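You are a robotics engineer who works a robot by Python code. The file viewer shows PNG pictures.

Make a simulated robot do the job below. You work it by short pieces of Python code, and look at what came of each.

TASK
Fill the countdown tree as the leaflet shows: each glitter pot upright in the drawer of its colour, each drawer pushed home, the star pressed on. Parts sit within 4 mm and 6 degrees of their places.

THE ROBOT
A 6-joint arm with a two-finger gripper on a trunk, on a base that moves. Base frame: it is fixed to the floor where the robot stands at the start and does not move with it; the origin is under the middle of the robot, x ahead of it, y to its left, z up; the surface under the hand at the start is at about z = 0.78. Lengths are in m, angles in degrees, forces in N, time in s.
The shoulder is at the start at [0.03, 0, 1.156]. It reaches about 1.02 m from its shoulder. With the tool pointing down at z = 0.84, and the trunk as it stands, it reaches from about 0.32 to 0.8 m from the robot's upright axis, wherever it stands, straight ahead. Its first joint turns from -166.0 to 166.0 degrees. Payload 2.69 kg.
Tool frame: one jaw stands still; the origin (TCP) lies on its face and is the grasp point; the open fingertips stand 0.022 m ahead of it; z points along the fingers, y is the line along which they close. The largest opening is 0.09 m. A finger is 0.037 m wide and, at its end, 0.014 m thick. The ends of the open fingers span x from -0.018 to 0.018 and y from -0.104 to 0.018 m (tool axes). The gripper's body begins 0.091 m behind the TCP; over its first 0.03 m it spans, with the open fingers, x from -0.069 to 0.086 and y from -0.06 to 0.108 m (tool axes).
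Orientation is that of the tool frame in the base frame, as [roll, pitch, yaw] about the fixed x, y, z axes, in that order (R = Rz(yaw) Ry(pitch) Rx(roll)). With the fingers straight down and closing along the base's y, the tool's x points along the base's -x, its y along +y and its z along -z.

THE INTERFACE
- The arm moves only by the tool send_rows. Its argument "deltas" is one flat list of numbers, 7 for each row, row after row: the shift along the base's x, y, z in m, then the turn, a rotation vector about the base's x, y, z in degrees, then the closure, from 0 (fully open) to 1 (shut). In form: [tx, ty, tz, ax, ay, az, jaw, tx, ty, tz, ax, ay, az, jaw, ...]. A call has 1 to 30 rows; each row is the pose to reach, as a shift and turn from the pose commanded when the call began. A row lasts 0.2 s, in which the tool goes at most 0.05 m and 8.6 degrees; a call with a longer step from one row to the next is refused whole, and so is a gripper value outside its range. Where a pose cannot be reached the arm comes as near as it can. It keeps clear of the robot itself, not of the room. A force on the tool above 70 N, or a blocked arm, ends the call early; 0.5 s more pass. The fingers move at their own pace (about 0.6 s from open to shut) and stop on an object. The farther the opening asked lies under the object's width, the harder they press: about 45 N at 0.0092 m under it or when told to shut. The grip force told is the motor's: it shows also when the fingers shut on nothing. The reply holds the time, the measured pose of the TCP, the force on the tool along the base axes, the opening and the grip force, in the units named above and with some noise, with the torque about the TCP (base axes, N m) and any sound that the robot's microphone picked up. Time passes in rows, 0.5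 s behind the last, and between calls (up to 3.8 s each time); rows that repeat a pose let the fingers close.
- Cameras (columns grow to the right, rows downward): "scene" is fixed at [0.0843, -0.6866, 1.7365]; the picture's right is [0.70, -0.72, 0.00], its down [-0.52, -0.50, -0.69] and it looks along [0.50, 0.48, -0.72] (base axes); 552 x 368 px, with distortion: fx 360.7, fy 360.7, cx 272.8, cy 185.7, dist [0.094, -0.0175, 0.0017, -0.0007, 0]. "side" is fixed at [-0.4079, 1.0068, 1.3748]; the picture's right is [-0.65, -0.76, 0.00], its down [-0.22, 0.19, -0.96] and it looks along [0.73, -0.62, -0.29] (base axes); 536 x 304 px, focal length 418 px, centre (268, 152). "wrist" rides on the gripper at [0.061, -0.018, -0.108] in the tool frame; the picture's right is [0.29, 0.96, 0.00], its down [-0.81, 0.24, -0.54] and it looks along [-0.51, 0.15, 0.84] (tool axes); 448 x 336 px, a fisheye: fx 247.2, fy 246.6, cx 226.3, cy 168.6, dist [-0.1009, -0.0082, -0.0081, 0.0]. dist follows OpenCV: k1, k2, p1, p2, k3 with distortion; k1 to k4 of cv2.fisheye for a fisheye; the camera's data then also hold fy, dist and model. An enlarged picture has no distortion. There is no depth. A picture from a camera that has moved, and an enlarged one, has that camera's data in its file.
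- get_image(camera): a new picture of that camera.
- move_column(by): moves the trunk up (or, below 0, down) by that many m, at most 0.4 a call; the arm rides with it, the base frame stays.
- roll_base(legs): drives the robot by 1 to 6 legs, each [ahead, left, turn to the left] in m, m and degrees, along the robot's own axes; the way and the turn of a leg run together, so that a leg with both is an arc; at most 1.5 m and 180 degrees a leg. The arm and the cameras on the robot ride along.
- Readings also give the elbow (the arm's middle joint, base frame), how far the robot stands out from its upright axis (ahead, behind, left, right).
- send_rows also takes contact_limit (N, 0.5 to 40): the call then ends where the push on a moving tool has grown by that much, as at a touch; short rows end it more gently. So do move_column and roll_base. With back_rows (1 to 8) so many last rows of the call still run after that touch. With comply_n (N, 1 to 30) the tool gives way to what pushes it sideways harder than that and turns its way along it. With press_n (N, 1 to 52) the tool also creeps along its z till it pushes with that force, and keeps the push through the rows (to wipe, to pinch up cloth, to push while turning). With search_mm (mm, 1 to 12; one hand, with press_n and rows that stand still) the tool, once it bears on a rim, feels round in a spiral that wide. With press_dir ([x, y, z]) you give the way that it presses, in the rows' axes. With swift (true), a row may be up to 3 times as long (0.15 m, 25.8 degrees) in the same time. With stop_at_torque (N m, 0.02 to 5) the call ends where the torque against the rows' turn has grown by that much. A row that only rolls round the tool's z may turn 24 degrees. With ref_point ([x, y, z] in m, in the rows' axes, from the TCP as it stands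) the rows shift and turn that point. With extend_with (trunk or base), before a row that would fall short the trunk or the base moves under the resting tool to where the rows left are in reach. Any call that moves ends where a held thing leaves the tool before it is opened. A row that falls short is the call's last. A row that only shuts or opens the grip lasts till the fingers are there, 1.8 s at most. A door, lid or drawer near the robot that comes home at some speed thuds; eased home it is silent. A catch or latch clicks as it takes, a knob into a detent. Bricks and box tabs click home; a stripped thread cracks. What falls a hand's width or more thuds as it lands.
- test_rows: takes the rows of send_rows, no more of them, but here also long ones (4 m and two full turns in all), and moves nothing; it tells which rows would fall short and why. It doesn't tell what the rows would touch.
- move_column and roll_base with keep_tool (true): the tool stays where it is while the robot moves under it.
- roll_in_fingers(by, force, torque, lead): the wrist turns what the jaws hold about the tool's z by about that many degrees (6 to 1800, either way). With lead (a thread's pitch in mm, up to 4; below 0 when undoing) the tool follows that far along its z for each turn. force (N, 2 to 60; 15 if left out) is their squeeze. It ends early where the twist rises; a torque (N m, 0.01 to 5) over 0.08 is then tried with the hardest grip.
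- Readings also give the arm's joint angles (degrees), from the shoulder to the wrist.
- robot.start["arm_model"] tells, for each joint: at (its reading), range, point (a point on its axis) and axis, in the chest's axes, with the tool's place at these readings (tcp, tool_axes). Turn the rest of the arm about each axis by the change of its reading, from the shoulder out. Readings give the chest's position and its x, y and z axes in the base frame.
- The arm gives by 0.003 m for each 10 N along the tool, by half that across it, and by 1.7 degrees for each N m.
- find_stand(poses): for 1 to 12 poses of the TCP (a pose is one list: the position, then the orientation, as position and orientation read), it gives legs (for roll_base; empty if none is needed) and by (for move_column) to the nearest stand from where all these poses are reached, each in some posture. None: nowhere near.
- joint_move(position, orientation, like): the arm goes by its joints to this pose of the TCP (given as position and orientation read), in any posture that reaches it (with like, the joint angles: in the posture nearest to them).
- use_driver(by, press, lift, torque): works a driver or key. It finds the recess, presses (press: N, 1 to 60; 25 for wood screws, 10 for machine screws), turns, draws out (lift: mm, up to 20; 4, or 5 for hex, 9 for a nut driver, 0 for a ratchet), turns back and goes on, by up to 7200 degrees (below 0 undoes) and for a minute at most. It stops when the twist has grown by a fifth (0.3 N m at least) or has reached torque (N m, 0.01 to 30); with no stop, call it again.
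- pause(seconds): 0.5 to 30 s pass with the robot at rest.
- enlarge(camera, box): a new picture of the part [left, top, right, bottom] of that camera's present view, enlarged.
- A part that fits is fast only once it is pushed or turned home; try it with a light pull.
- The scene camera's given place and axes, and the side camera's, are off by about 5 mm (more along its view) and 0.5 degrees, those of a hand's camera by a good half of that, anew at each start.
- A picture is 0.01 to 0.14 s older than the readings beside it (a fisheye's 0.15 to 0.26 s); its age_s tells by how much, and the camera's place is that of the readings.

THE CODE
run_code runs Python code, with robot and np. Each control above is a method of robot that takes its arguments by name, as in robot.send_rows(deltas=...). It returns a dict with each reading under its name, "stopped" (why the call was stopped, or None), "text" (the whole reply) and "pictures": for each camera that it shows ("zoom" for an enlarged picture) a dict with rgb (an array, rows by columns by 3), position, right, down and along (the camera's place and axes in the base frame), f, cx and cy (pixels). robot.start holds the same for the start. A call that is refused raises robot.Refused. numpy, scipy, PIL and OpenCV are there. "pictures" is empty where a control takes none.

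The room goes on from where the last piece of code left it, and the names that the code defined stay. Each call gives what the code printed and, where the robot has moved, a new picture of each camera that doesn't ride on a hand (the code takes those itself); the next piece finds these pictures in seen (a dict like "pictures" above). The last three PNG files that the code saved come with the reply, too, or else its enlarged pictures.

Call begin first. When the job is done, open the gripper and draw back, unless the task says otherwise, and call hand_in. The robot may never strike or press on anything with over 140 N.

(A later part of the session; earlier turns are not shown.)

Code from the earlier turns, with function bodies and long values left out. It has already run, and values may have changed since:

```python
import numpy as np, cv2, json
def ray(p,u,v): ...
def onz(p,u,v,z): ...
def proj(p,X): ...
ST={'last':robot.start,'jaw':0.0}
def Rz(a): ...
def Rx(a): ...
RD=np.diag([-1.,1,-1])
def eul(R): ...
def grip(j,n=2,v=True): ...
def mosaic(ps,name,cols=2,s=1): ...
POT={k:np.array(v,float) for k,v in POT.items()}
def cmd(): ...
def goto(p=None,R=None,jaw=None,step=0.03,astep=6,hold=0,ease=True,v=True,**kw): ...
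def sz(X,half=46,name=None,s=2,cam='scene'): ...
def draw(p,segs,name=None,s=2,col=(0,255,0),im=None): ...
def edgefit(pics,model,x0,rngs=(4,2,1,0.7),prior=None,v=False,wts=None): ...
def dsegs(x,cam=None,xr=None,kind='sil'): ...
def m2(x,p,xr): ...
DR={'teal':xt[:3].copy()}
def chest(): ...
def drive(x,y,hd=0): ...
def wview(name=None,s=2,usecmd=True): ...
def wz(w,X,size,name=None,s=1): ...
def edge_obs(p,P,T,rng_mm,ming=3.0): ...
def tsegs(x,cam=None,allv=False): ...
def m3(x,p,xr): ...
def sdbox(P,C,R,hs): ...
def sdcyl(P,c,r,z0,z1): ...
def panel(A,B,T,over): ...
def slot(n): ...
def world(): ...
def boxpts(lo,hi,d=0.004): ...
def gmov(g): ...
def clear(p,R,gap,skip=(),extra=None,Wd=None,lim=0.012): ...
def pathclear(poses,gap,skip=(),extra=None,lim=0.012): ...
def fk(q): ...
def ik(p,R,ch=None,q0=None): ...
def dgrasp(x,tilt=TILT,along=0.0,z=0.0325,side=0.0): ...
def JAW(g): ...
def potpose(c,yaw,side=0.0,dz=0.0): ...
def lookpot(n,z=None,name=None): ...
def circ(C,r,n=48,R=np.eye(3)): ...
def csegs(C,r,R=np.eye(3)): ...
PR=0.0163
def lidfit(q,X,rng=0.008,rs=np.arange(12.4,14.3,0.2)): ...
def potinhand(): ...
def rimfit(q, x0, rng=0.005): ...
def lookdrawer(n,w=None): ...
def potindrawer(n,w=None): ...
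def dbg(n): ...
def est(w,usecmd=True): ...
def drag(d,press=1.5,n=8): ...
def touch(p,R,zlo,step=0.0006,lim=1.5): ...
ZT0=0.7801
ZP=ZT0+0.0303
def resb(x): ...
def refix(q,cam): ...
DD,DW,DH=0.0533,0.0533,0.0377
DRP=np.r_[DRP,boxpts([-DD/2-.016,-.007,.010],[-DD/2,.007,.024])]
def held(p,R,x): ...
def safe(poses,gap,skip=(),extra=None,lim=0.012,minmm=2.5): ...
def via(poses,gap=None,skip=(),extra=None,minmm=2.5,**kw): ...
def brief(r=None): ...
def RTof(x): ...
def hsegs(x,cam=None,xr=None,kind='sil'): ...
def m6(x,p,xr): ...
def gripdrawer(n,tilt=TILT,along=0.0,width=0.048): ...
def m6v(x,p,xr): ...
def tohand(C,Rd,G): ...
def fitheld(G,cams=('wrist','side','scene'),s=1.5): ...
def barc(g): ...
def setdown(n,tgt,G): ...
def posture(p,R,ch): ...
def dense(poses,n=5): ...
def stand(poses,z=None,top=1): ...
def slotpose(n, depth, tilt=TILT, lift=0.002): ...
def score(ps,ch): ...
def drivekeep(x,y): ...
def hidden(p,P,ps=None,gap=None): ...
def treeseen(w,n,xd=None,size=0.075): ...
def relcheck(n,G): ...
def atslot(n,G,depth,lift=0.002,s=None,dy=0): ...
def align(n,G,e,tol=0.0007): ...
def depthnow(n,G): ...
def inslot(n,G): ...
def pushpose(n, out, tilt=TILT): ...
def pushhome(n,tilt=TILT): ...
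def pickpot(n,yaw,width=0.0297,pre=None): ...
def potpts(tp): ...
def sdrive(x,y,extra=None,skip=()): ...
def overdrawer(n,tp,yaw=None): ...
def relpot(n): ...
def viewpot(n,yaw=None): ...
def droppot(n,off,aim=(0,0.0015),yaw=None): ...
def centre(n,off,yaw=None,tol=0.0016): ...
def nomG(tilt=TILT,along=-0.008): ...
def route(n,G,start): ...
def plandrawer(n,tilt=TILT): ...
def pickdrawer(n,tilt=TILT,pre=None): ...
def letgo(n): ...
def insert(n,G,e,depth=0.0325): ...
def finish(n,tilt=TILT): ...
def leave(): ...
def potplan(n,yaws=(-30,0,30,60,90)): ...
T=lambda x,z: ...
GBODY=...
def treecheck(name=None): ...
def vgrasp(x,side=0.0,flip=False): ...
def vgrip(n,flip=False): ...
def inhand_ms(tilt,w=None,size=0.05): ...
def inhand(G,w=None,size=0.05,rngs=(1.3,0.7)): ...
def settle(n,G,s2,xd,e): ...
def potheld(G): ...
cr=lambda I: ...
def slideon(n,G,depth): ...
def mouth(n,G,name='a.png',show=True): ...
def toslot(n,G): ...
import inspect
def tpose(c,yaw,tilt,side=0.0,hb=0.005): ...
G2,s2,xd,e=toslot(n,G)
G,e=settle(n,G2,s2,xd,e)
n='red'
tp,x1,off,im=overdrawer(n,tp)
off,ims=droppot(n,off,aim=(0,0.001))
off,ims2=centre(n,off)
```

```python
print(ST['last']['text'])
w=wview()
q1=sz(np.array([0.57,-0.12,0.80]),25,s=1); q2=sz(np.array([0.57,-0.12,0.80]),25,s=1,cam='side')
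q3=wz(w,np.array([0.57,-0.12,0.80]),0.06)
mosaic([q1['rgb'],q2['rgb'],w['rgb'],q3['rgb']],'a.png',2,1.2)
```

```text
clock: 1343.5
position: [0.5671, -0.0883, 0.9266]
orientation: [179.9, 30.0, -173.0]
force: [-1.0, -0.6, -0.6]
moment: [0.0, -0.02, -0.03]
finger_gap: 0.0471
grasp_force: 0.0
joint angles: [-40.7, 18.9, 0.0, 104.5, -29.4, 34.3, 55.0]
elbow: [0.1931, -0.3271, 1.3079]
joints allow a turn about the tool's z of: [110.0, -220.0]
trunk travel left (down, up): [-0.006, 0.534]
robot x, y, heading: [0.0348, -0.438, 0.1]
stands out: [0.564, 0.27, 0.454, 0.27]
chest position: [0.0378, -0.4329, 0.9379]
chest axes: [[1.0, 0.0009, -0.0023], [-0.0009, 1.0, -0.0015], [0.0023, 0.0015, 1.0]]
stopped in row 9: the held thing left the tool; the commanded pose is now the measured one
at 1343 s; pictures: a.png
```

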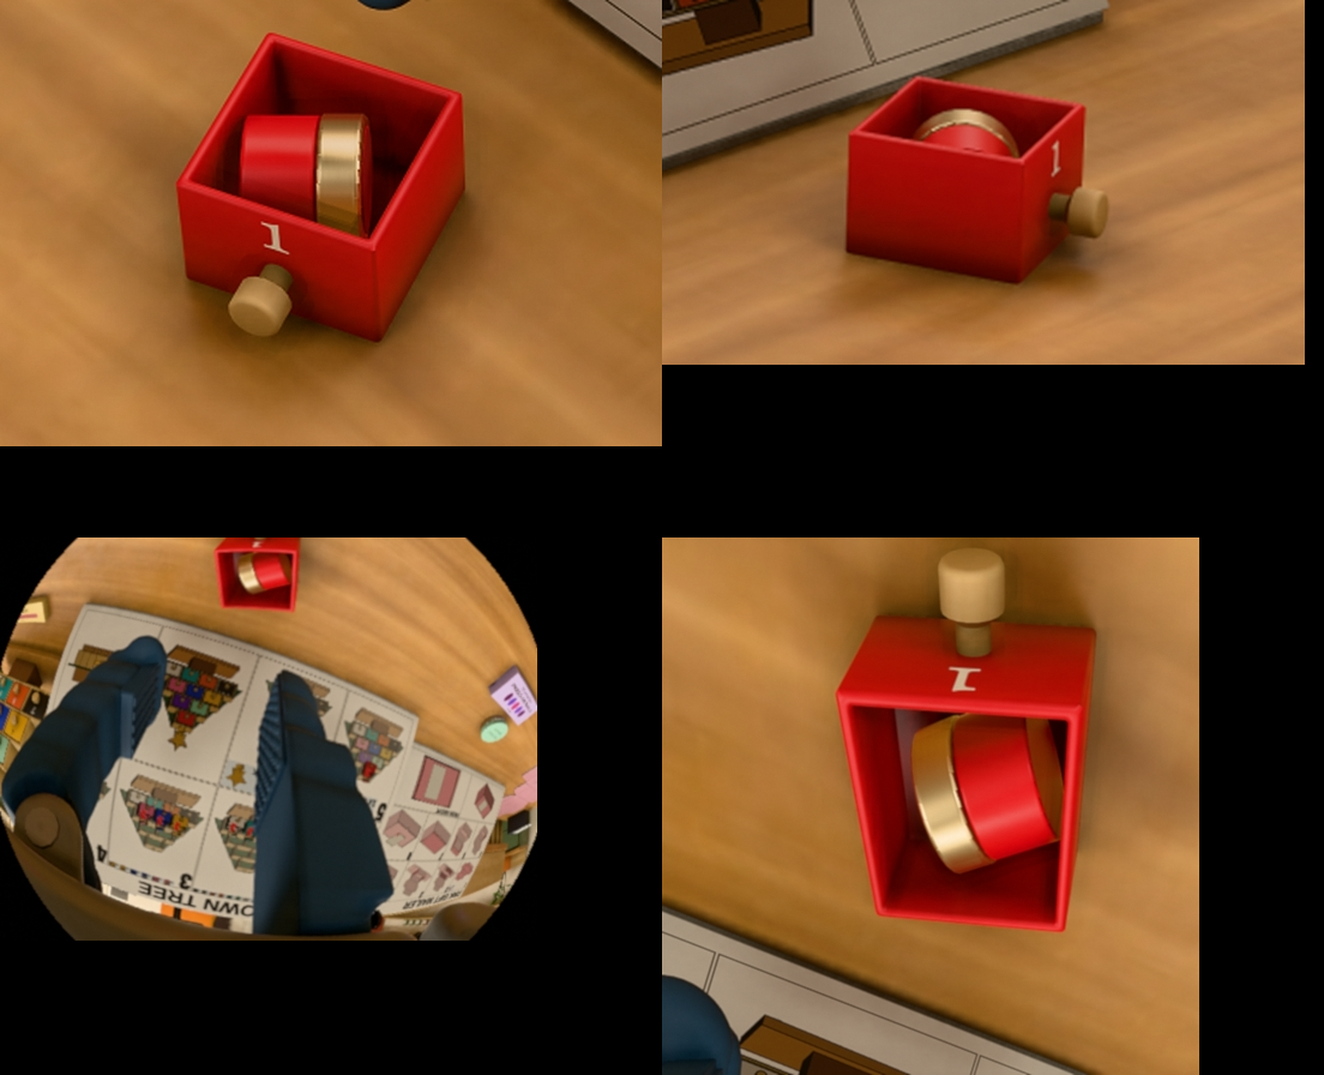

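```python
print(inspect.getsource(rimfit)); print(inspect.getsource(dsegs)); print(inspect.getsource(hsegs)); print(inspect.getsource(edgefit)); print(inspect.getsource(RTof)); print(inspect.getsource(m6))
# rim corners picked in the wrist zoom (mosaic scale 1.2, offset 662,538)
pts=[(838,695),(1083,708),(1063,930),(876,912)]
Q=np.array([onz(q3,((u-662)/1.2),((v-538)/1.2),ZT0+DH) if False else np.zeros(3) for u,v in pts])
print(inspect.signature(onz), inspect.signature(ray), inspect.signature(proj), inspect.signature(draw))
```

```text
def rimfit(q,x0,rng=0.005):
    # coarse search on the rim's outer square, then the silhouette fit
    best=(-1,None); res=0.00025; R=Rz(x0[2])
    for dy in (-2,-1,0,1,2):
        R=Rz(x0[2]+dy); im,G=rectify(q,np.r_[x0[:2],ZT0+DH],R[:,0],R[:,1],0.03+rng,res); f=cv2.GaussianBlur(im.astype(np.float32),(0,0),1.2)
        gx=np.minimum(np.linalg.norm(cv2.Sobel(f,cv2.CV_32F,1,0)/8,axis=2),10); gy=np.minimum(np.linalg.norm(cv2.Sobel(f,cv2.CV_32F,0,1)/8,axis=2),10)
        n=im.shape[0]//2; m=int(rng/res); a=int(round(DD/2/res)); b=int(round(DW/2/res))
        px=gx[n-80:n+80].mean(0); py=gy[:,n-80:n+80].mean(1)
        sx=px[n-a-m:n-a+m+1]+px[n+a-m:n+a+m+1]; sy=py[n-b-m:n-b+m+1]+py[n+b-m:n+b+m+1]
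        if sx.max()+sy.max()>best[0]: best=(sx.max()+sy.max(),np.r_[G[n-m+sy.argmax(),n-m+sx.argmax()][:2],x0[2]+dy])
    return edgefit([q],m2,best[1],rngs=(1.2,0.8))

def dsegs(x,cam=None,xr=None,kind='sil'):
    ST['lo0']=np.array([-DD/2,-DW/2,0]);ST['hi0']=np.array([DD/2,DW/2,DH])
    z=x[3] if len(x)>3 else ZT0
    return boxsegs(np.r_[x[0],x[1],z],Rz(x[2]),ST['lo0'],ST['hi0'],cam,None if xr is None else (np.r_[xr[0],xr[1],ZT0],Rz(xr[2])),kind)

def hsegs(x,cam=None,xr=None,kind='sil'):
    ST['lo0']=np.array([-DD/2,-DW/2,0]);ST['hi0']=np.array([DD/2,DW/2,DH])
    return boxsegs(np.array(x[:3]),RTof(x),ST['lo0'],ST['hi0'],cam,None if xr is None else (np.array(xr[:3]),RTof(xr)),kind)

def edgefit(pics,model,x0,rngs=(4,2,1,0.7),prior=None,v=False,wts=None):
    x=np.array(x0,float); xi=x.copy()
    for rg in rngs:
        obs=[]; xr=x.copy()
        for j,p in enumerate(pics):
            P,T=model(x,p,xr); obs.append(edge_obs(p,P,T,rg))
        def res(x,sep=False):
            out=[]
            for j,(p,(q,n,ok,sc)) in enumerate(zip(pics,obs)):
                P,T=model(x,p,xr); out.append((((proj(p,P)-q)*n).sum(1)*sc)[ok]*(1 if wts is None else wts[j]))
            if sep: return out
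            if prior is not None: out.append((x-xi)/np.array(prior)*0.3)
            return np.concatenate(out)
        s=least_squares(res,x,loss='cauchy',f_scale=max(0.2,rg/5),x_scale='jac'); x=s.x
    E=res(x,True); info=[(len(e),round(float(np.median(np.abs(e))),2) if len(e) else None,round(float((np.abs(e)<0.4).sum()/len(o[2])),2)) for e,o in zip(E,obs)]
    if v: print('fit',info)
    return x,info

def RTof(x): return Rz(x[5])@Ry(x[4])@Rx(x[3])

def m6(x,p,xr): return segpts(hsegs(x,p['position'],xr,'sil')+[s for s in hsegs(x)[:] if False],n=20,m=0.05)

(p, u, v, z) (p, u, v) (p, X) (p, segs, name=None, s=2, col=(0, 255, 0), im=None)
at 1343 s; pictures: none, as the robot has not moved
```

```python
Q=np.array([onz(q3,(u-662)/1.2,(v-538)/1.2,ZT0+DH) for u,v in pts]); print(Q)
c=Q.mean(0); ax=(Q[2]+Q[3]-Q[0]-Q[1]); yw=np.degrees(np.arctan2(ax[1],ax[0])); print(c,yw)
DR['red']=np.r_[c[:2],yw]
x=DR['red']; p,R=vgrasp(x,0.003)
print(clear(p,R,0.064,skip=['table','d_red'],lim=0.03),posture(p,R,chest()[0]))
via([(np.r_[p[:2]+Rz(yw)[:2,0]*0.02,0.89],R)],gap=0.064)
x2,im,q=lookdrawer('red'); DR['red']=x2; qR=q
mosaic([im,q['rgb']],'a.png',2,1.5)
```

```text
[[ 0.5585 -0.1452  0.8178]
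 [ 0.5385 -0.0964  0.8178]
 [ 0.5869 -0.0778  0.8178]
 [ 0.606  -0.1269  0.8178]]
[ 0.5725 -0.1116  0.8178] 21.07599875381927
{} (np.float64(76.14130947939952), np.float64(60.34125284172913), np.float64(0.0))
at [0.5814, -0.0776, 0.8916] [179.9, 0.1, -159.0] q [-34.6, 34.8, 0.0, 79.2, 0.1, 65.7, 13.6] gap 0.0643
drawer red [ 0.5742 -0.1119 21.8998] d [ 1.7 -0.3  0.8] [(82, 0.11, 0.88)]
at 1346 s; pictures: scene, side, a.png
```

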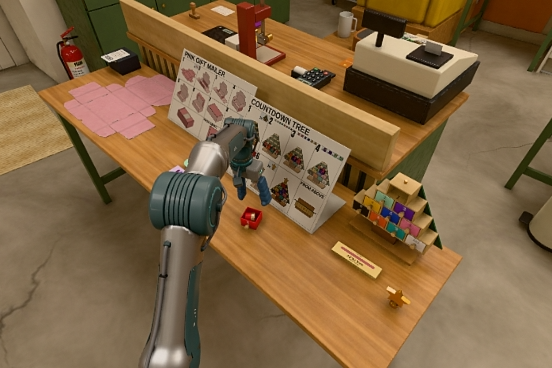

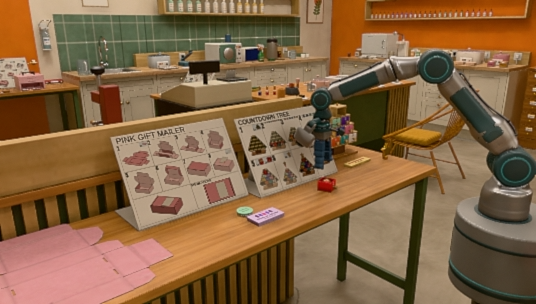

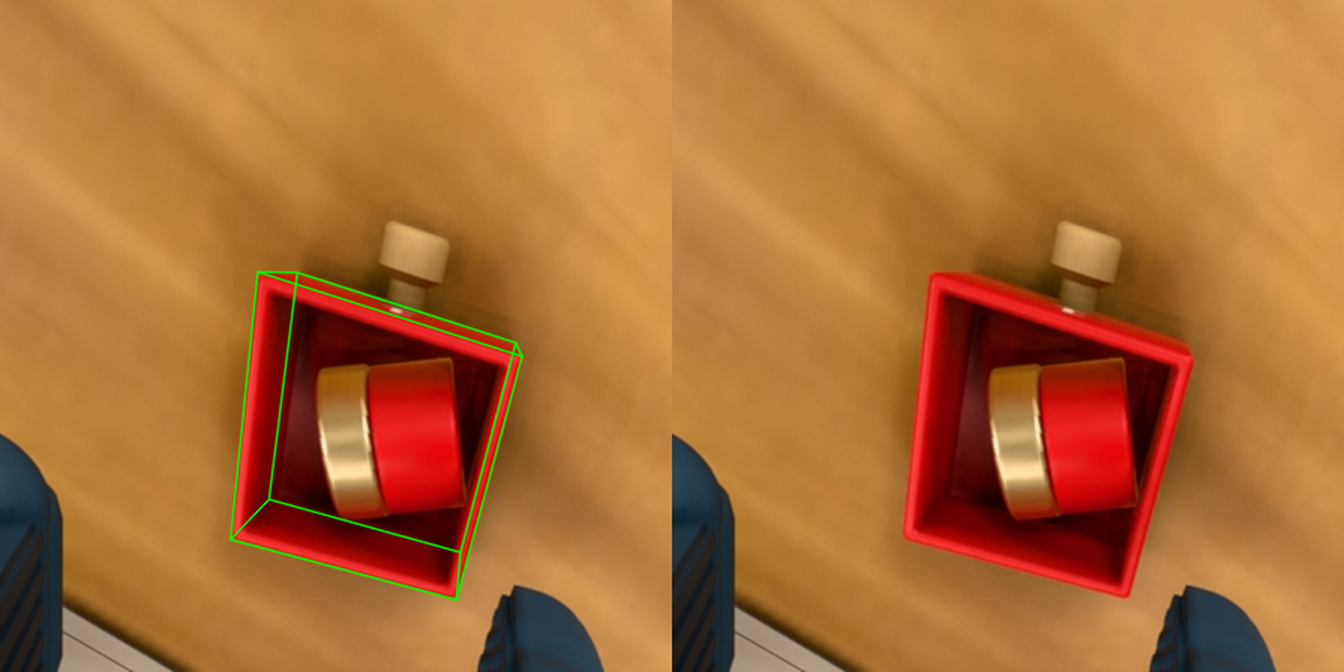

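```python
def fbG(th,d=0.019,side=0.0):
    # tool pose in the drawer frame (origin: bottom centre)
    u=np.array([0,-np.sin(np.radians(th)),np.cos(np.radians(th))])
    p=np.array([DD/2+side,0,0.0157])+u*(d+0.007); R=Rx(th)@Rz(-90)@RD
    return p,R
def fbpose(C,Rd,th,d=0.019,side=0.0):
    p,R=fbG(th,d,side); return np.array(C)+Rd@p,Rd@R
TH=52
x=DR['red']; C0=np.r_[x[:2],ZT0]; Rd0=Rz(x[2])
g=fbpose(C0,Rd0,TH,side=0.003)
print(g[0],eul(g[1]),clear(*g,0.064,skip=['d_red'],lim=0.04))
EDGE=np.array([0,DW/2,DH])   # rim edge of the left wall
def poured(E,al,yaw=0):
    Rd=Rz(yaw)@Rx(-90-al); return np.array(E)-Rd@EDGE,Rd
E0=np.array([0.55,-0.10,ZT0+0.001])
for al in (0,15,20,25,30,35):
    pp=fbpose(*poured(E0,al),TH); print(al,pp[0],clear(*pp,0.054,skip=['d_red'],lim=0.04),[np.round(posture(*pp,[bx,by,0.937])) for bx,by in [(0.0,-0.11),(-0.05,-0.11)]])
print([np.round(posture(*g,[bx,by,0.937])) for bx,by in [(0.0,-0.11),(-0.05,-0.11)]])
cam=GBODY[GBODY[:,0]>0.065]; print(cam.min(0),cam.max(0))
```

```text
[ 0.6094 -0.1199  0.8118] [180.     -52.     111.8998] {'fix:table': 5.6, 'mov:table': 9.1, 'body:table': 39.0, 'body:leaflet': -3.0}
0 [ 0.5766 -0.106   0.8282] {'fix:table': 21.0, 'mov:table': 25.5} [array([ 86.,  70., -39.]), array([ 75.,  73., -39.])]
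15 [ 0.5766 -0.0936  0.8282] {'fix:table': 22.1, 'mov:table': 24.2, 'body:table': 37.6, 'body:leaflet': 35.3} [array([ 83.,  80., -49.]), array([ 72.,  83., -49.])]
20 [ 0.5766 -0.0895  0.8274] {'fix:table': 22.1, 'mov:table': 23.4, 'body:table': 25.5, 'body:leaflet': 30.4} [array([ 82.,  84., -52.]), array([ 71.,  86., -53.])]
25 [ 0.5766 -0.0855  0.8264] {'fix:table': 22.0, 'mov:table': 22.3, 'body:table': 13.2, 'body:leaflet': 25.2} [array([ 81.,  87., -55.]), array([ 69.,  90., -56.])]
30 [ 0.5766 -0.0816  0.8249] {'fix:table': 21.7, 'mov:table': 20.7, 'body:table': 0.9, 'body:leaflet': 19.7} [array([ 79.,  91., -58.]), array([ 68.,  93., -59.])]
35 [ 0.5766 -0.0779  0.8232] {'fix:table': 21.3, 'mov:table': 19.0, 'body:table': -11.5, 'body:leaflet': 14.0} [array([ 78.,  95., -60.]), array([ 67.,  97., -62.])]
[array([61., 96., 39.]), array([ 45., 102.,  40.])]
[ 0.0714 -0.04   -0.135 ] [ 0.087  0.    -0.098]
at 1346 s; pictures: none, as the robot has not moved
```

```python
n='red'; x=DR[n]; p,R=vgrasp(x,0.003)
via([(p+[0,0,0.04],R)],gap=0.064,step=0.012)
G,G1,im=vgrip(n)
ex=DRP@G[1].T+G[0]; tgt=np.array([0.515,-0.12,0.0]); p2,R2=tohand(np.r_[tgt[:2],ZT0],Rz(0),G)
via([(p2+[0,0,0.012],R2)],skip=['d_red','table'],extra=ex,step=0.008,astep=3)
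setdown(n,tgt,G)
goto(cmd()[0]+[0.02,0,0.03],step=0.015,hold=2,v=False)
x2,im2,q=lookdrawer(n); DR[n]=x2
mosaic([im,im2],'a.png',2,1.3)
```

```text
clear {'fix:d_red': 9.8}
at [0.5636, -0.0851, 0.8502] [179.9, 0.0, -158.0] q [-35.1, 34.5, 0.0, 86.4, 0.1, 58.8, 13.1] gap 0.0643
t 1354.1 p [0.5633, -0.0853, 0.8093] o [-179.9, -0.2, -158.0] F [-0.1, -0.7, 1.5] gap 0.054 g 28.8 |  mean force: [-0.01, -0.34, 1.02]
in hand: shift [-0.2  0.6 -0.5] rpy [-0.2  0.8 21.5] bottom [ 0.5742 -0.1104  0.7917] [(99, 0.08, 0.8)]
at [0.5156, -0.0923, 0.8216] [-180.0, 0.0, -179.9] q [-37.2, 31.2, 0.0, 97.3, 0.0, 51.5, 37.1] gap 0.054
t 1361.4 p [0.515, -0.0931, 0.8095] o [-180.0, 0.0, -179.9] F [-0.9, 0.6, -0.4] gap 0.054 g 28.6 | stopped in row 8: the force on the tool changed by as much as was aske
t 1362.4 p [0.5145, -0.0934, 0.8097] o [-180.0, -0.1, -179.9] F [-0.3, 0.5, 0.2] gap 0.064 g 0.5 |  mean force: [-0.08, 0.23, 0.03]
drawer red [ 0.5149 -0.1194 -0.1258] d [-0.1  0.6 -0.1] [(84, 0.16, 0.8)]
at 1367 s; pictures: scene, side, a.png
```

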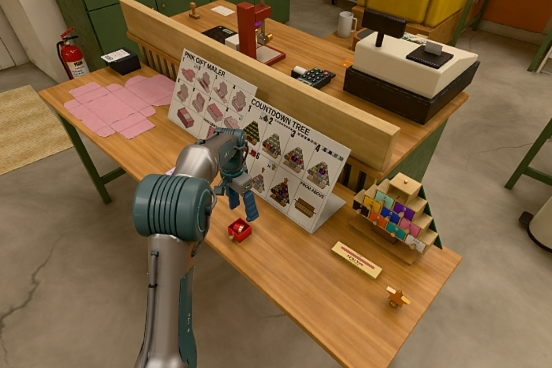

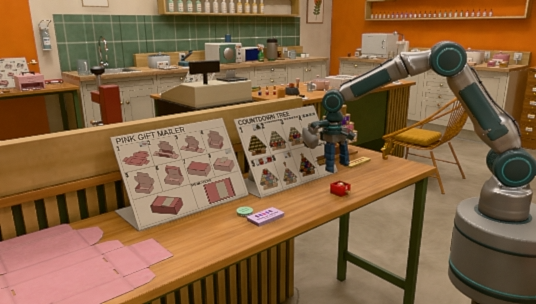

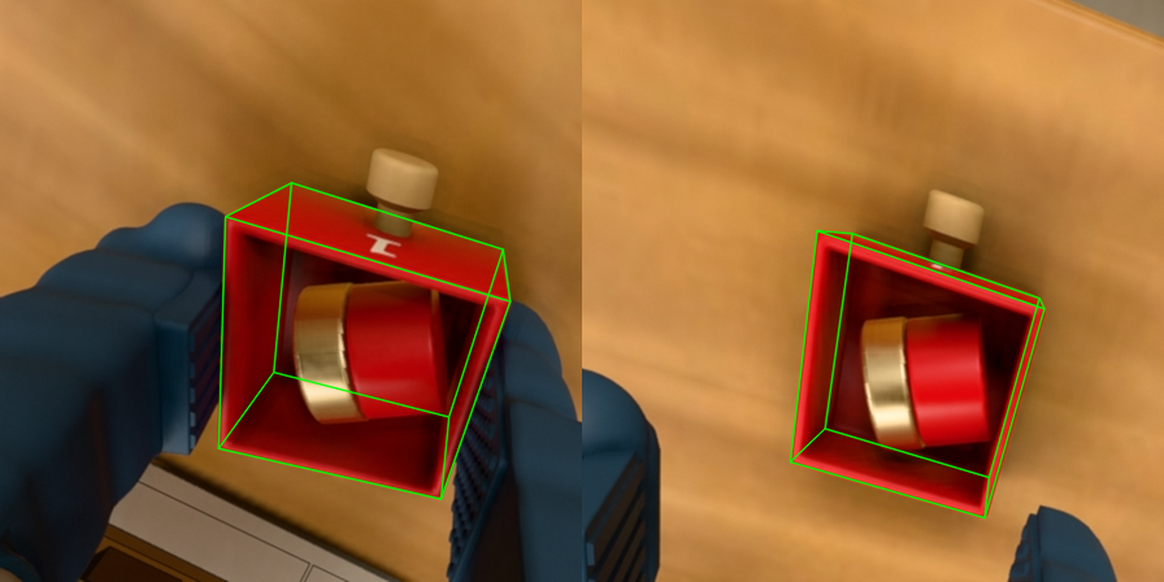

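```python
goto(np.array([0.53,-0.25,0.93]),RD,jaw=JAW(0.066),v=False)
sdrive(-0.01,-0.11)
x=DR['red']; C0=np.r_[x[:2],ZT0]; Rd0=Rz(x[2])
g=fbpose(C0,Rd0,TH,side=0.003); u=-g[1][:,2]
print(clear(*g,0.064,skip=['d_red'],lim=0.04),clear(*g,0.064,lim=0.02),posture(*g,chest()[0]))
L=[(np.array([0.54,-0.12,0.93]),Rz(-90)@RD),(g[0]+u*0.05+[0,0,0.03],g[1]),(g[0]+u*0.045,g[1])]
via(L,gap=0.064,step=0.025)
w=wview(); q=wz(w,np.r_[x[:2],0.80],0.05); x2,info=edgefit([q],m2,x,rngs=(2,1.2,0.8)); print(x2,info)
mosaic([w['rgb'],draw(q,dsegs(x2),s=1)],'a.png',2,1.4)
```

```text
chest [-0.0122 -0.1037  0.9361] tcp [0.4807, 0.0792, 0.9303] [179.8, 0.0, 179.8]
{'fix:table': 5.6, 'mov:table': 9.1, 'body:table': 39.0, 'body:leaflet': 36.7} {'fix:table': 5.6, 'fix:d_red': 3.0, 'mov:table': 9.1, 'mov:d_red': 2.8} (np.float64(85.93774576772309), np.float64(78.69148352419411), np.float64(47.85956868425078))
at [0.5425, -0.1739, 0.8386] [179.8, -52.1, 90.0] q [26.3, 39.7, 0.0, 95.4, 46.2, 78.9, 40.1] gap 0.0638
[ 0.5162 -0.1201 -0.1945] [(84, 0.12, 0.83)]
at 1380 s; pictures: scene, side, a.png
```

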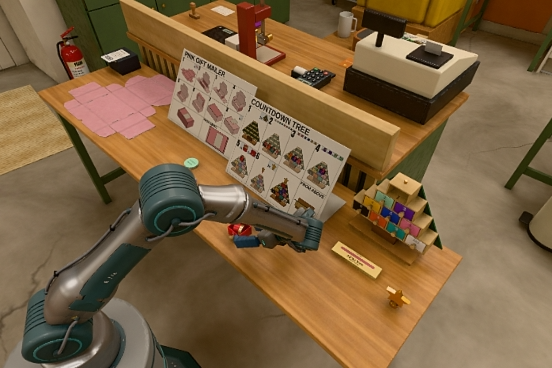

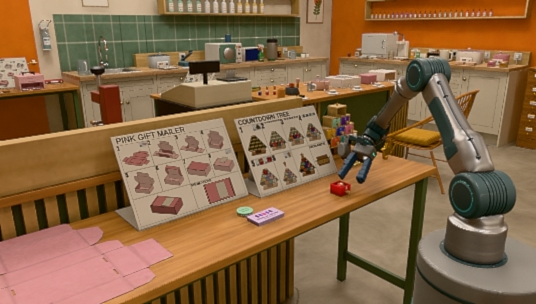

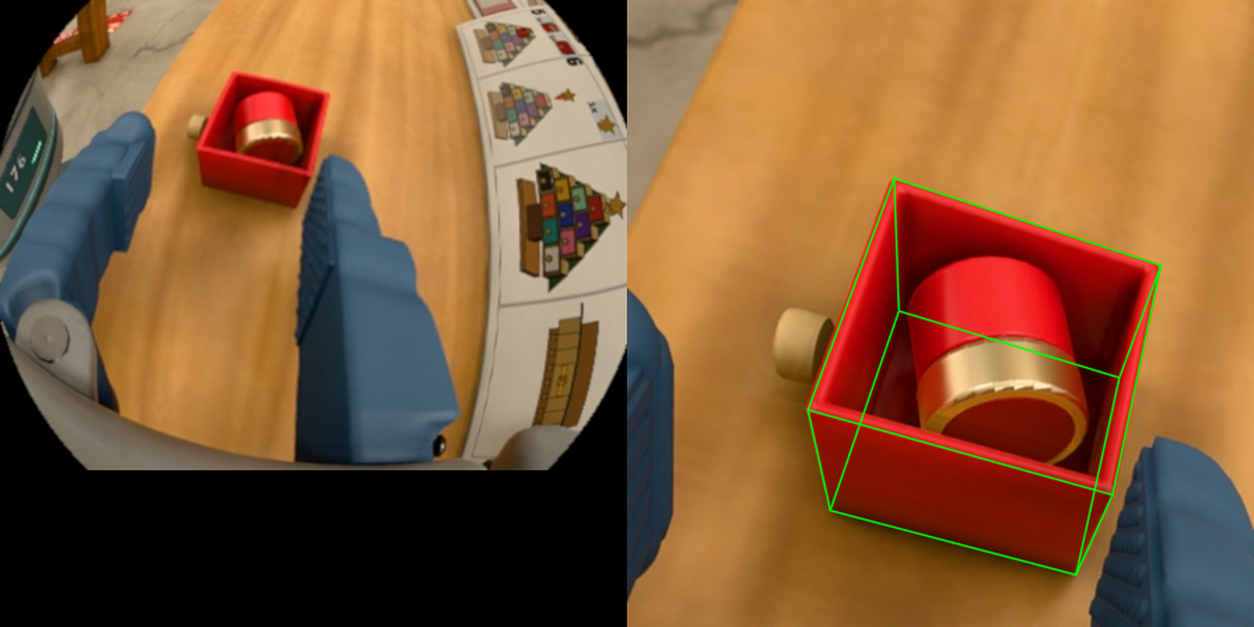

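```python
DR['red']=x=x2; C0=np.r_[x[:2],ZT0]; Rd0=Rz(x[2])
g=fbpose(C0,Rd0,TH,side=0.003)
goto(g[0]+u*0.035,g[1],step=0.005,v=False)
r=goto(*g,step=0.004,hold=1,contact_limit=3); assert not r['stopped']
w=wview(); q=wz(w,np.r_[x[:2],0.80],0.05); x3,info=edgefit([q],m2,x,rngs=(2,1.2,0.8)); P_,R_=w['ps']; print(x3,info, 'TCP in drawer frame',Rz(-x3[2])@(P_-np.r_[x3[:2],ZT0]),'nominal',fbG(TH,side=0.003)[0])
imA=draw(q,dsegs(x3),s=1)
mosaic([w['rgb'],imA,sz(np.r_[x[:2],0.80],25,s=1,cam='side')['rgb']],'a.png',2,1.3)
```

```text
t 1384.1 p [0.5455, -0.1411, 0.8114] o [179.9, -52.1, 90.0] F [0.6, -0.3, -0.3] gap 0.0638 g 0.0 | 
[ 0.5156 -0.1202  0.0937] [(84, 0.1, 0.96)] TCP in drawer frame [ 0.03   -0.0213  0.0316] nominal [ 0.0296 -0.0205  0.0317]
at 1384 s; pictures: scene, side, a.png
```

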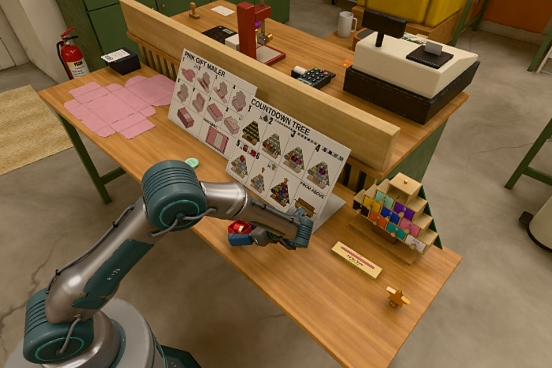

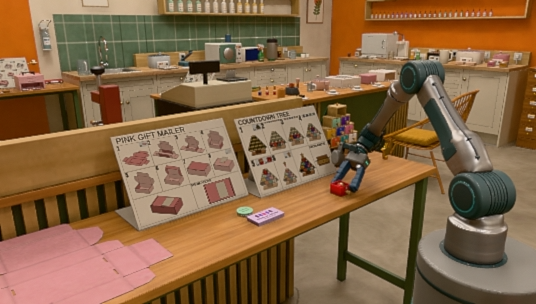

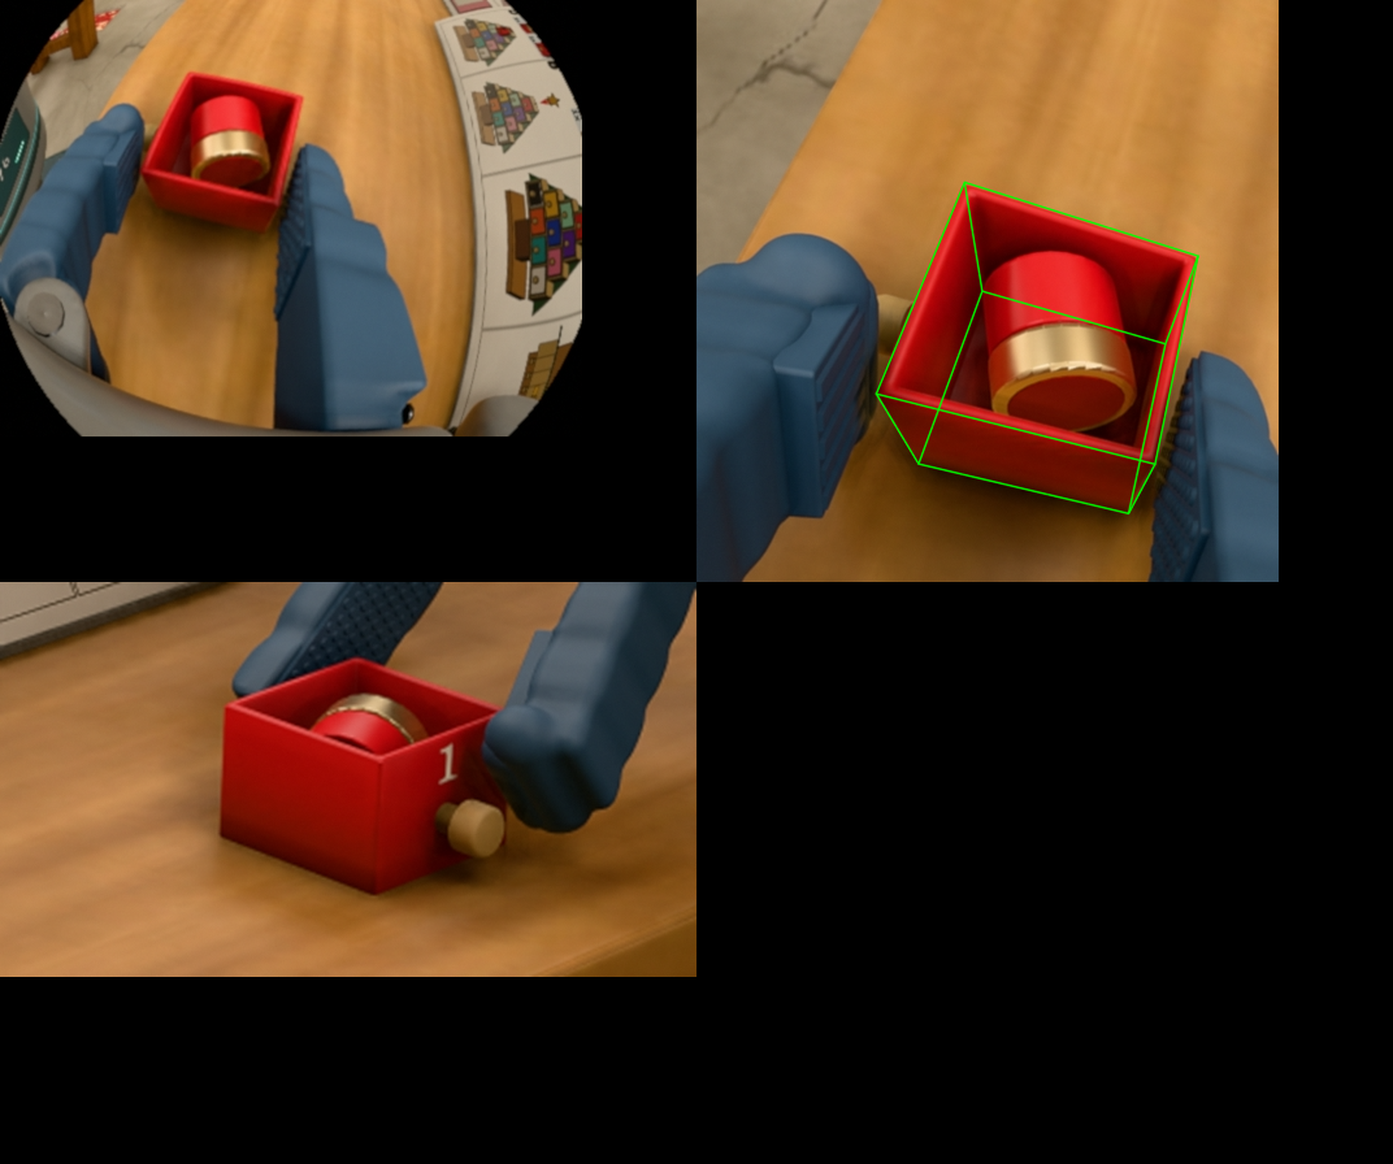

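```python
goto(cmd()[0]+[-0.0030,0.0008,0],step=0.002,hold=1,v=False)
grip(JAW(0.058),v=False); grip(JAW(0.046),n=3)
p,R=cmd(); pl,Rl=fbG(TH); G=(Rl.T@(-pl),Rl.T)
goto(p+[0,0,0.003],step=0.002,hold=2,v=False)
G1,im,xd=inhand(G)
BE=np.array([0,DW/2,0])
def rollpose(B,ang,G,piv=BE,yaw=0):
    Rd=Rz(yaw)@Rx(-ang); return tohand(np.array(B)-Rd@piv,Rd,G)
p,R=cmd(); B0=p+R@G[0]+R@G[1]@BE; print(B0)
L=[rollpose(B0,a,G) for a in (0,15,30,45,60,75,90)]
print(pathclear(L,0.054,skip=['d_red'],lim=0.03))
for a in (10,20,30,40,50,60):
    r=goto(*rollpose(B0,a,G),step=0.01,astep=3.4,ease=False,v=False); assert not r['stopped']
r=goto(*rollpose(B0,60,G),hold=2)
w=wview(); P_,R_=w['ps']; q=wz(w,P_+R_@(G[0]+G[1]@[0,0,0.02]),0.05)
mosaic([im,q['rgb'],sz(B0+[0,0,0.02],25,s=1,cam='side')['rgb']],'a.png',3,1)
```

```text
t 1387.2 p [0.5426, -0.1398, 0.8116] o [-179.3, -51.8, 89.4] F [-0.4, 0.4, 0.8] gap 0.053 g 33.6 |  mean force: [-0.33, 0.04, 0.45]
in hand: shift [ 0.4 -0.8  0.6] rpy [0.7 0.2 0.3] bottom [ 0.5162 -0.121   0.7838] [(87, 0.04, 0.72)]
[ 0.516  -0.0929  0.783 ]
{'fix:table': 8.5, 'mov:table': 10.8}
t 1395.0 p [0.5435, -0.0884, 0.84] o [-180.0, 8.3, 89.9] F [-0.9, -0.1, -0.7] gap 0.053 g 33.9 |  mean force: [-0.1, 0.0, -0.24]
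at 1395 s; pictures: scene, side, a.png
```

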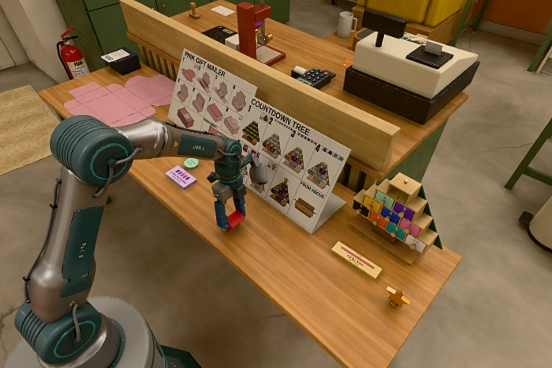

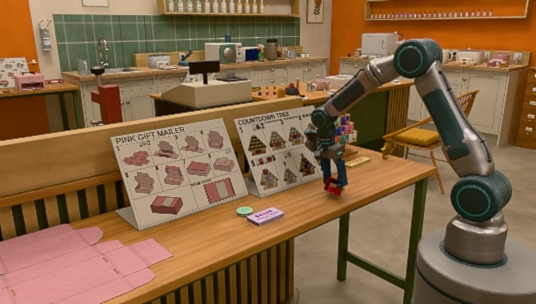

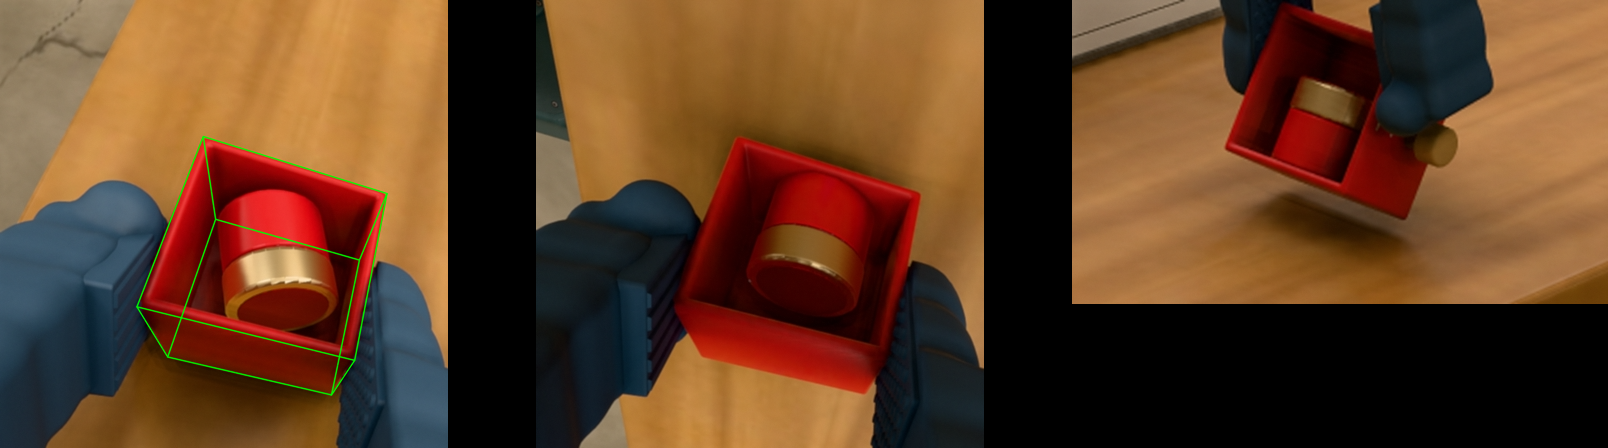

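```python
for a in (70,80,90):
    r=goto(*rollpose(B0,a,G),step=0.01,astep=3.4,ease=False,v=False); assert not r['stopped']
goto(*rollpose(B0,90,G),hold=1,v=False)
p,R=cmd(); E1=p+R@G[0]+R@G[1]@EDGE; print('edge',E1)
for a in (94,98):
    r=goto(*rollpose(E1,a,G,EDGE),step=0.01,astep=2,ease=False,v=False); assert not r['stopped']
goto(hold=2,v=False)
p,R=cmd()
r=goto(p+[0,0,-0.007],R,step=0.0005,ease=False,contact_limit=1.5)
p,R=cmd(); E2=p+R@G[0]+R@G[1]@EDGE; print('edge at touch',E2)
goto(p+[0,0,0.001],R,step=0.001,hold=2)
def lookp(X):
    w=wview(); P_,R_=w['ps']; q=wz(w,P_+R_@(G[0]+G[1]@[0,0.01,0.035]),0.055); return [q['rgb'],sz(X+[0,0,0.02],22,s=1,cam='side')['rgb']]
mosaic(lookp(E2),'a.png',2,1.3)
```

```text
edge [ 0.516  -0.0552  0.783 ]
t 1404.2 p [0.5422, -0.0523, 0.8269] o [-180.0, 46.3, 89.8] F [0.0, -0.4, 1.0] gap 0.053 g 34.1 | stopped in row 9: the force on the tool changed by as much as was aske
edge at touch [ 0.5155 -0.0531  0.7794]
t 1405.2 p [0.5421, -0.0535, 0.8287] o [179.9, 46.3, 89.8] F [-0.3, 1.1, -0.5] gap 0.053 g 33.6 |  mean force: [-0.21, 0.22, -0.07]
at 1405 s; pictures: scene, side, a.png
```

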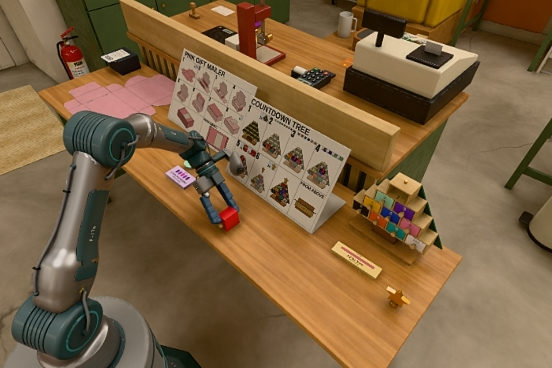

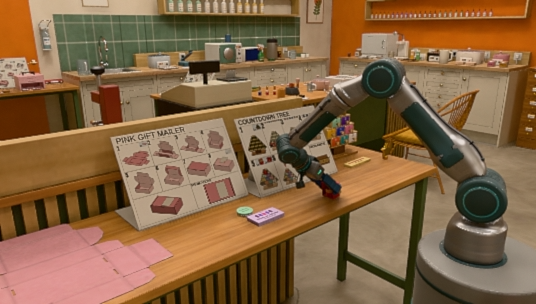

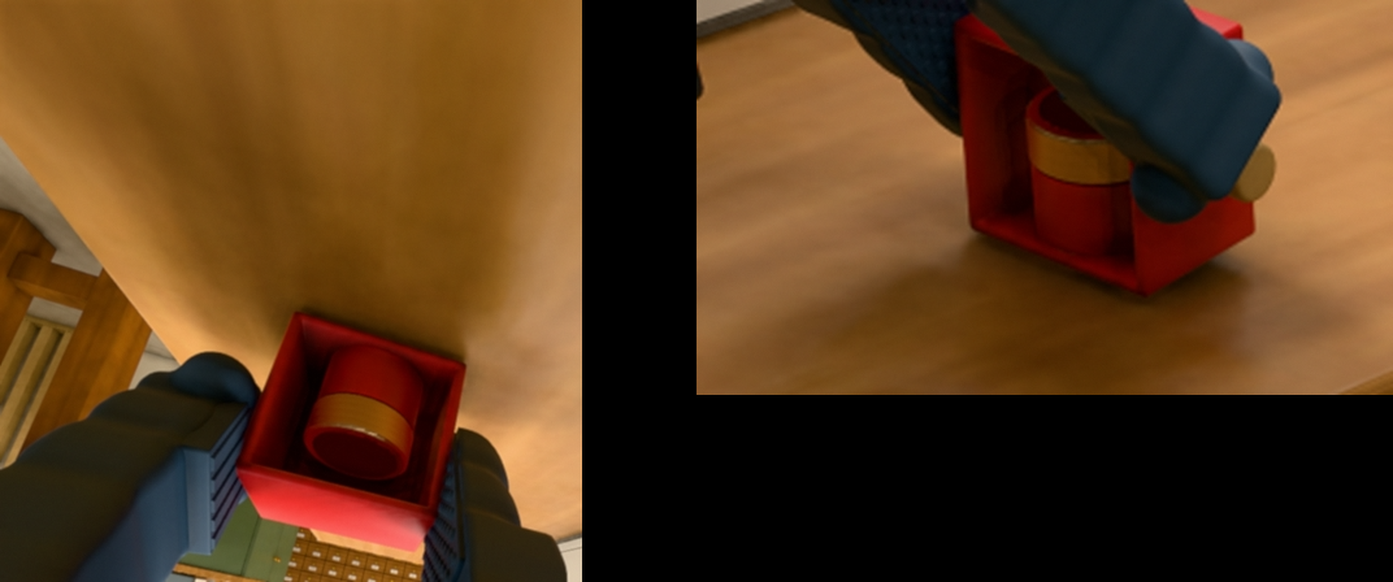

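```python
E3=np.r_[E2[:2],ZT0+0.0012]
ims=[]
for a in (102,106,110,113,115):
    r=goto(*rollpose(E3,a,G,EDGE),step=0.01,astep=1.0,ease=False,v=False,contact_limit=3)
    if r['stopped']: print('stop',a); break
    if a in (110,115):
        goto(hold=3); ims+=lookp(E3)
ims.append(sz(E3+[0,0.08,0.04],60,s=1,cam='side')['rgb']); ims.append(sz(E3+[0,0.08,0.04],60,s=1)['rgb'])
mosaic(ims,'a.png',2,1.0)
```

```text
t 1410.3 p [0.5412, -0.0435, 0.8298] o [179.7, 57.8, 90.0] F [-0.6, 0.4, 0.1] gap 0.053 g 32.9 |  mean force: [-0.28, -0.18, -0.06]
t 1413.4 p [0.5415, -0.0391, 0.8267] o [180.0, 62.8, 90.2] F [-0.8, 0.2, -0.3] gap 0.053 g 32.5 |  mean force: [0.21, 0.02, -0.17]
at 1413 s; pictures: scene, side, a.png
```

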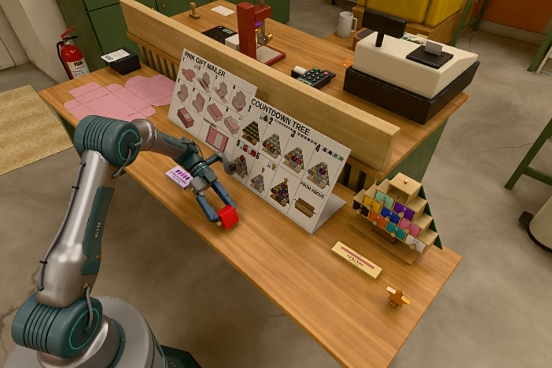

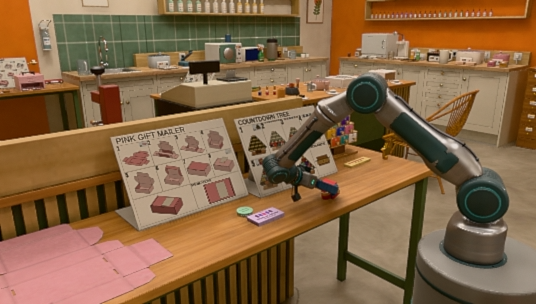

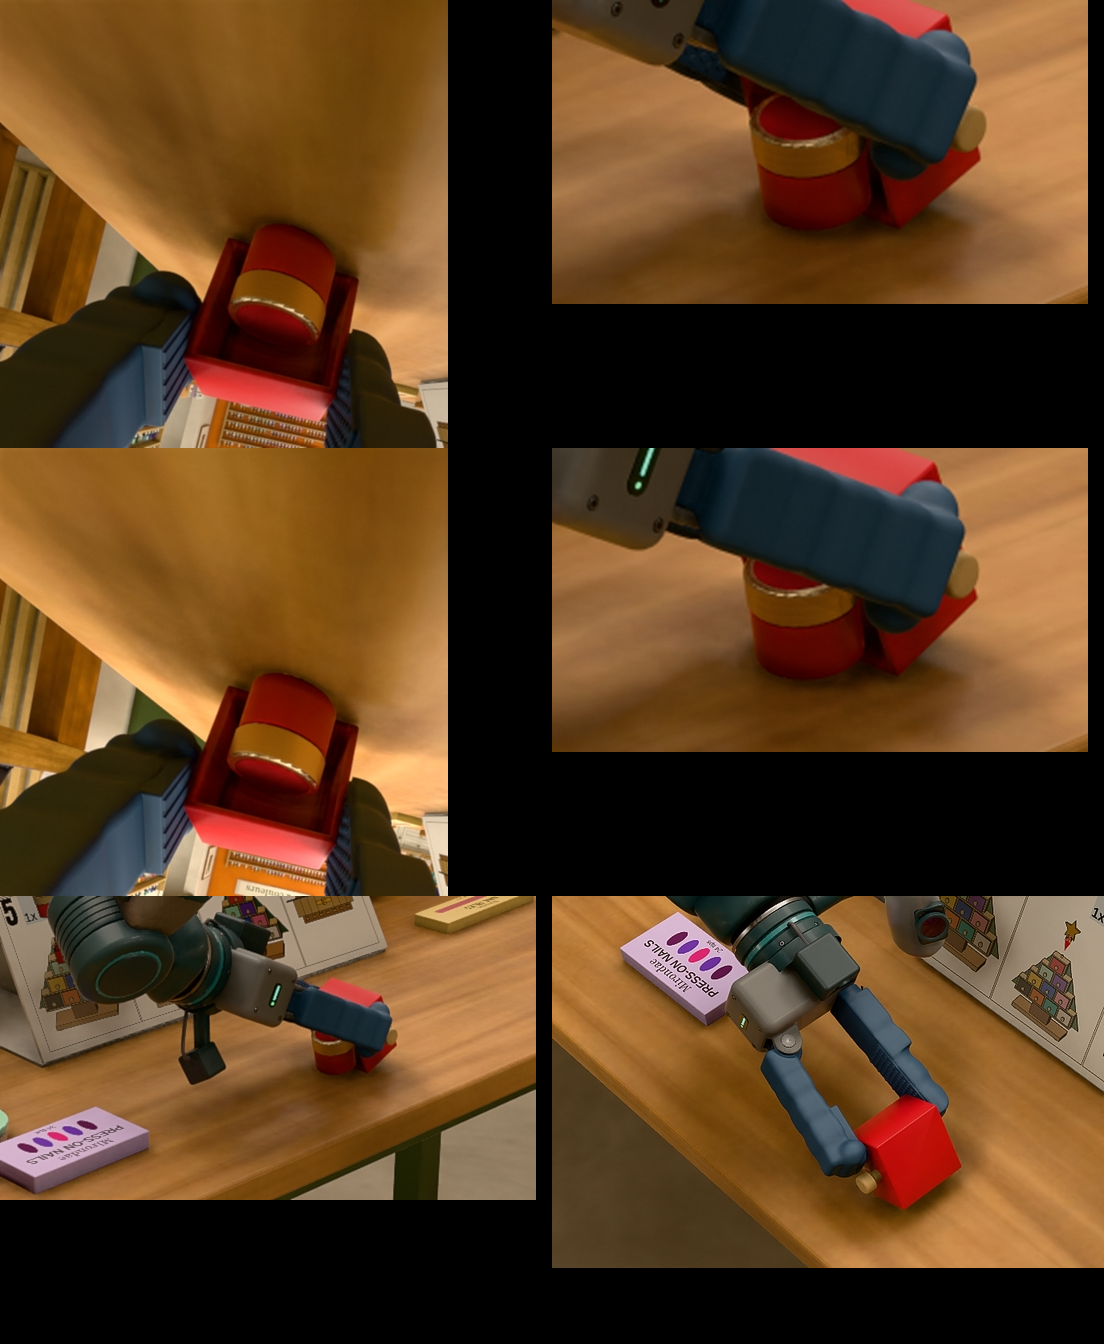

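```python
potc=np.array([0.516,E3[1]+0.012,0])
def camclear(p,R): return round(float(sdcyl(GBODY@R.T+p,potc,PR+0.003,ZT0,ZP+0.003).min())*1000,1)
steps=[(-0.006,114),(-0.012,112),(-0.018,109)]
print([camclear(*rollpose(E3+[0,d,0],a,G,EDGE)) for d,a in steps+[(-0.024,100),(-0.03,90)]])
for d,a in steps:
    r=goto(*rollpose(E3+[0,d,0],a,G,EDGE),step=0.0015,astep=1.0,ease=False,v=False,contact_limit=3)
    if r['stopped']: print('stop',a); break
goto(hold=3)
ims=lookp(E3); ims.append(sz(E3+[0,0.0,0.02],25,s=1)['rgb'])
mosaic(ims,'a.png',3,1.0)
```

```text
[74.6, 69.0, 64.1, 63.5, 68.5]
t 1419.0 p [0.5417, -0.0615, 0.8298] o [180.0, 57.0, 90.1] F [-0.4, -0.2, -0.1] gap 0.053 g 33.2 |  mean force: [0.01, 0.15, 0.0]
at 1419 s; pictures: scene, side, a.png
```

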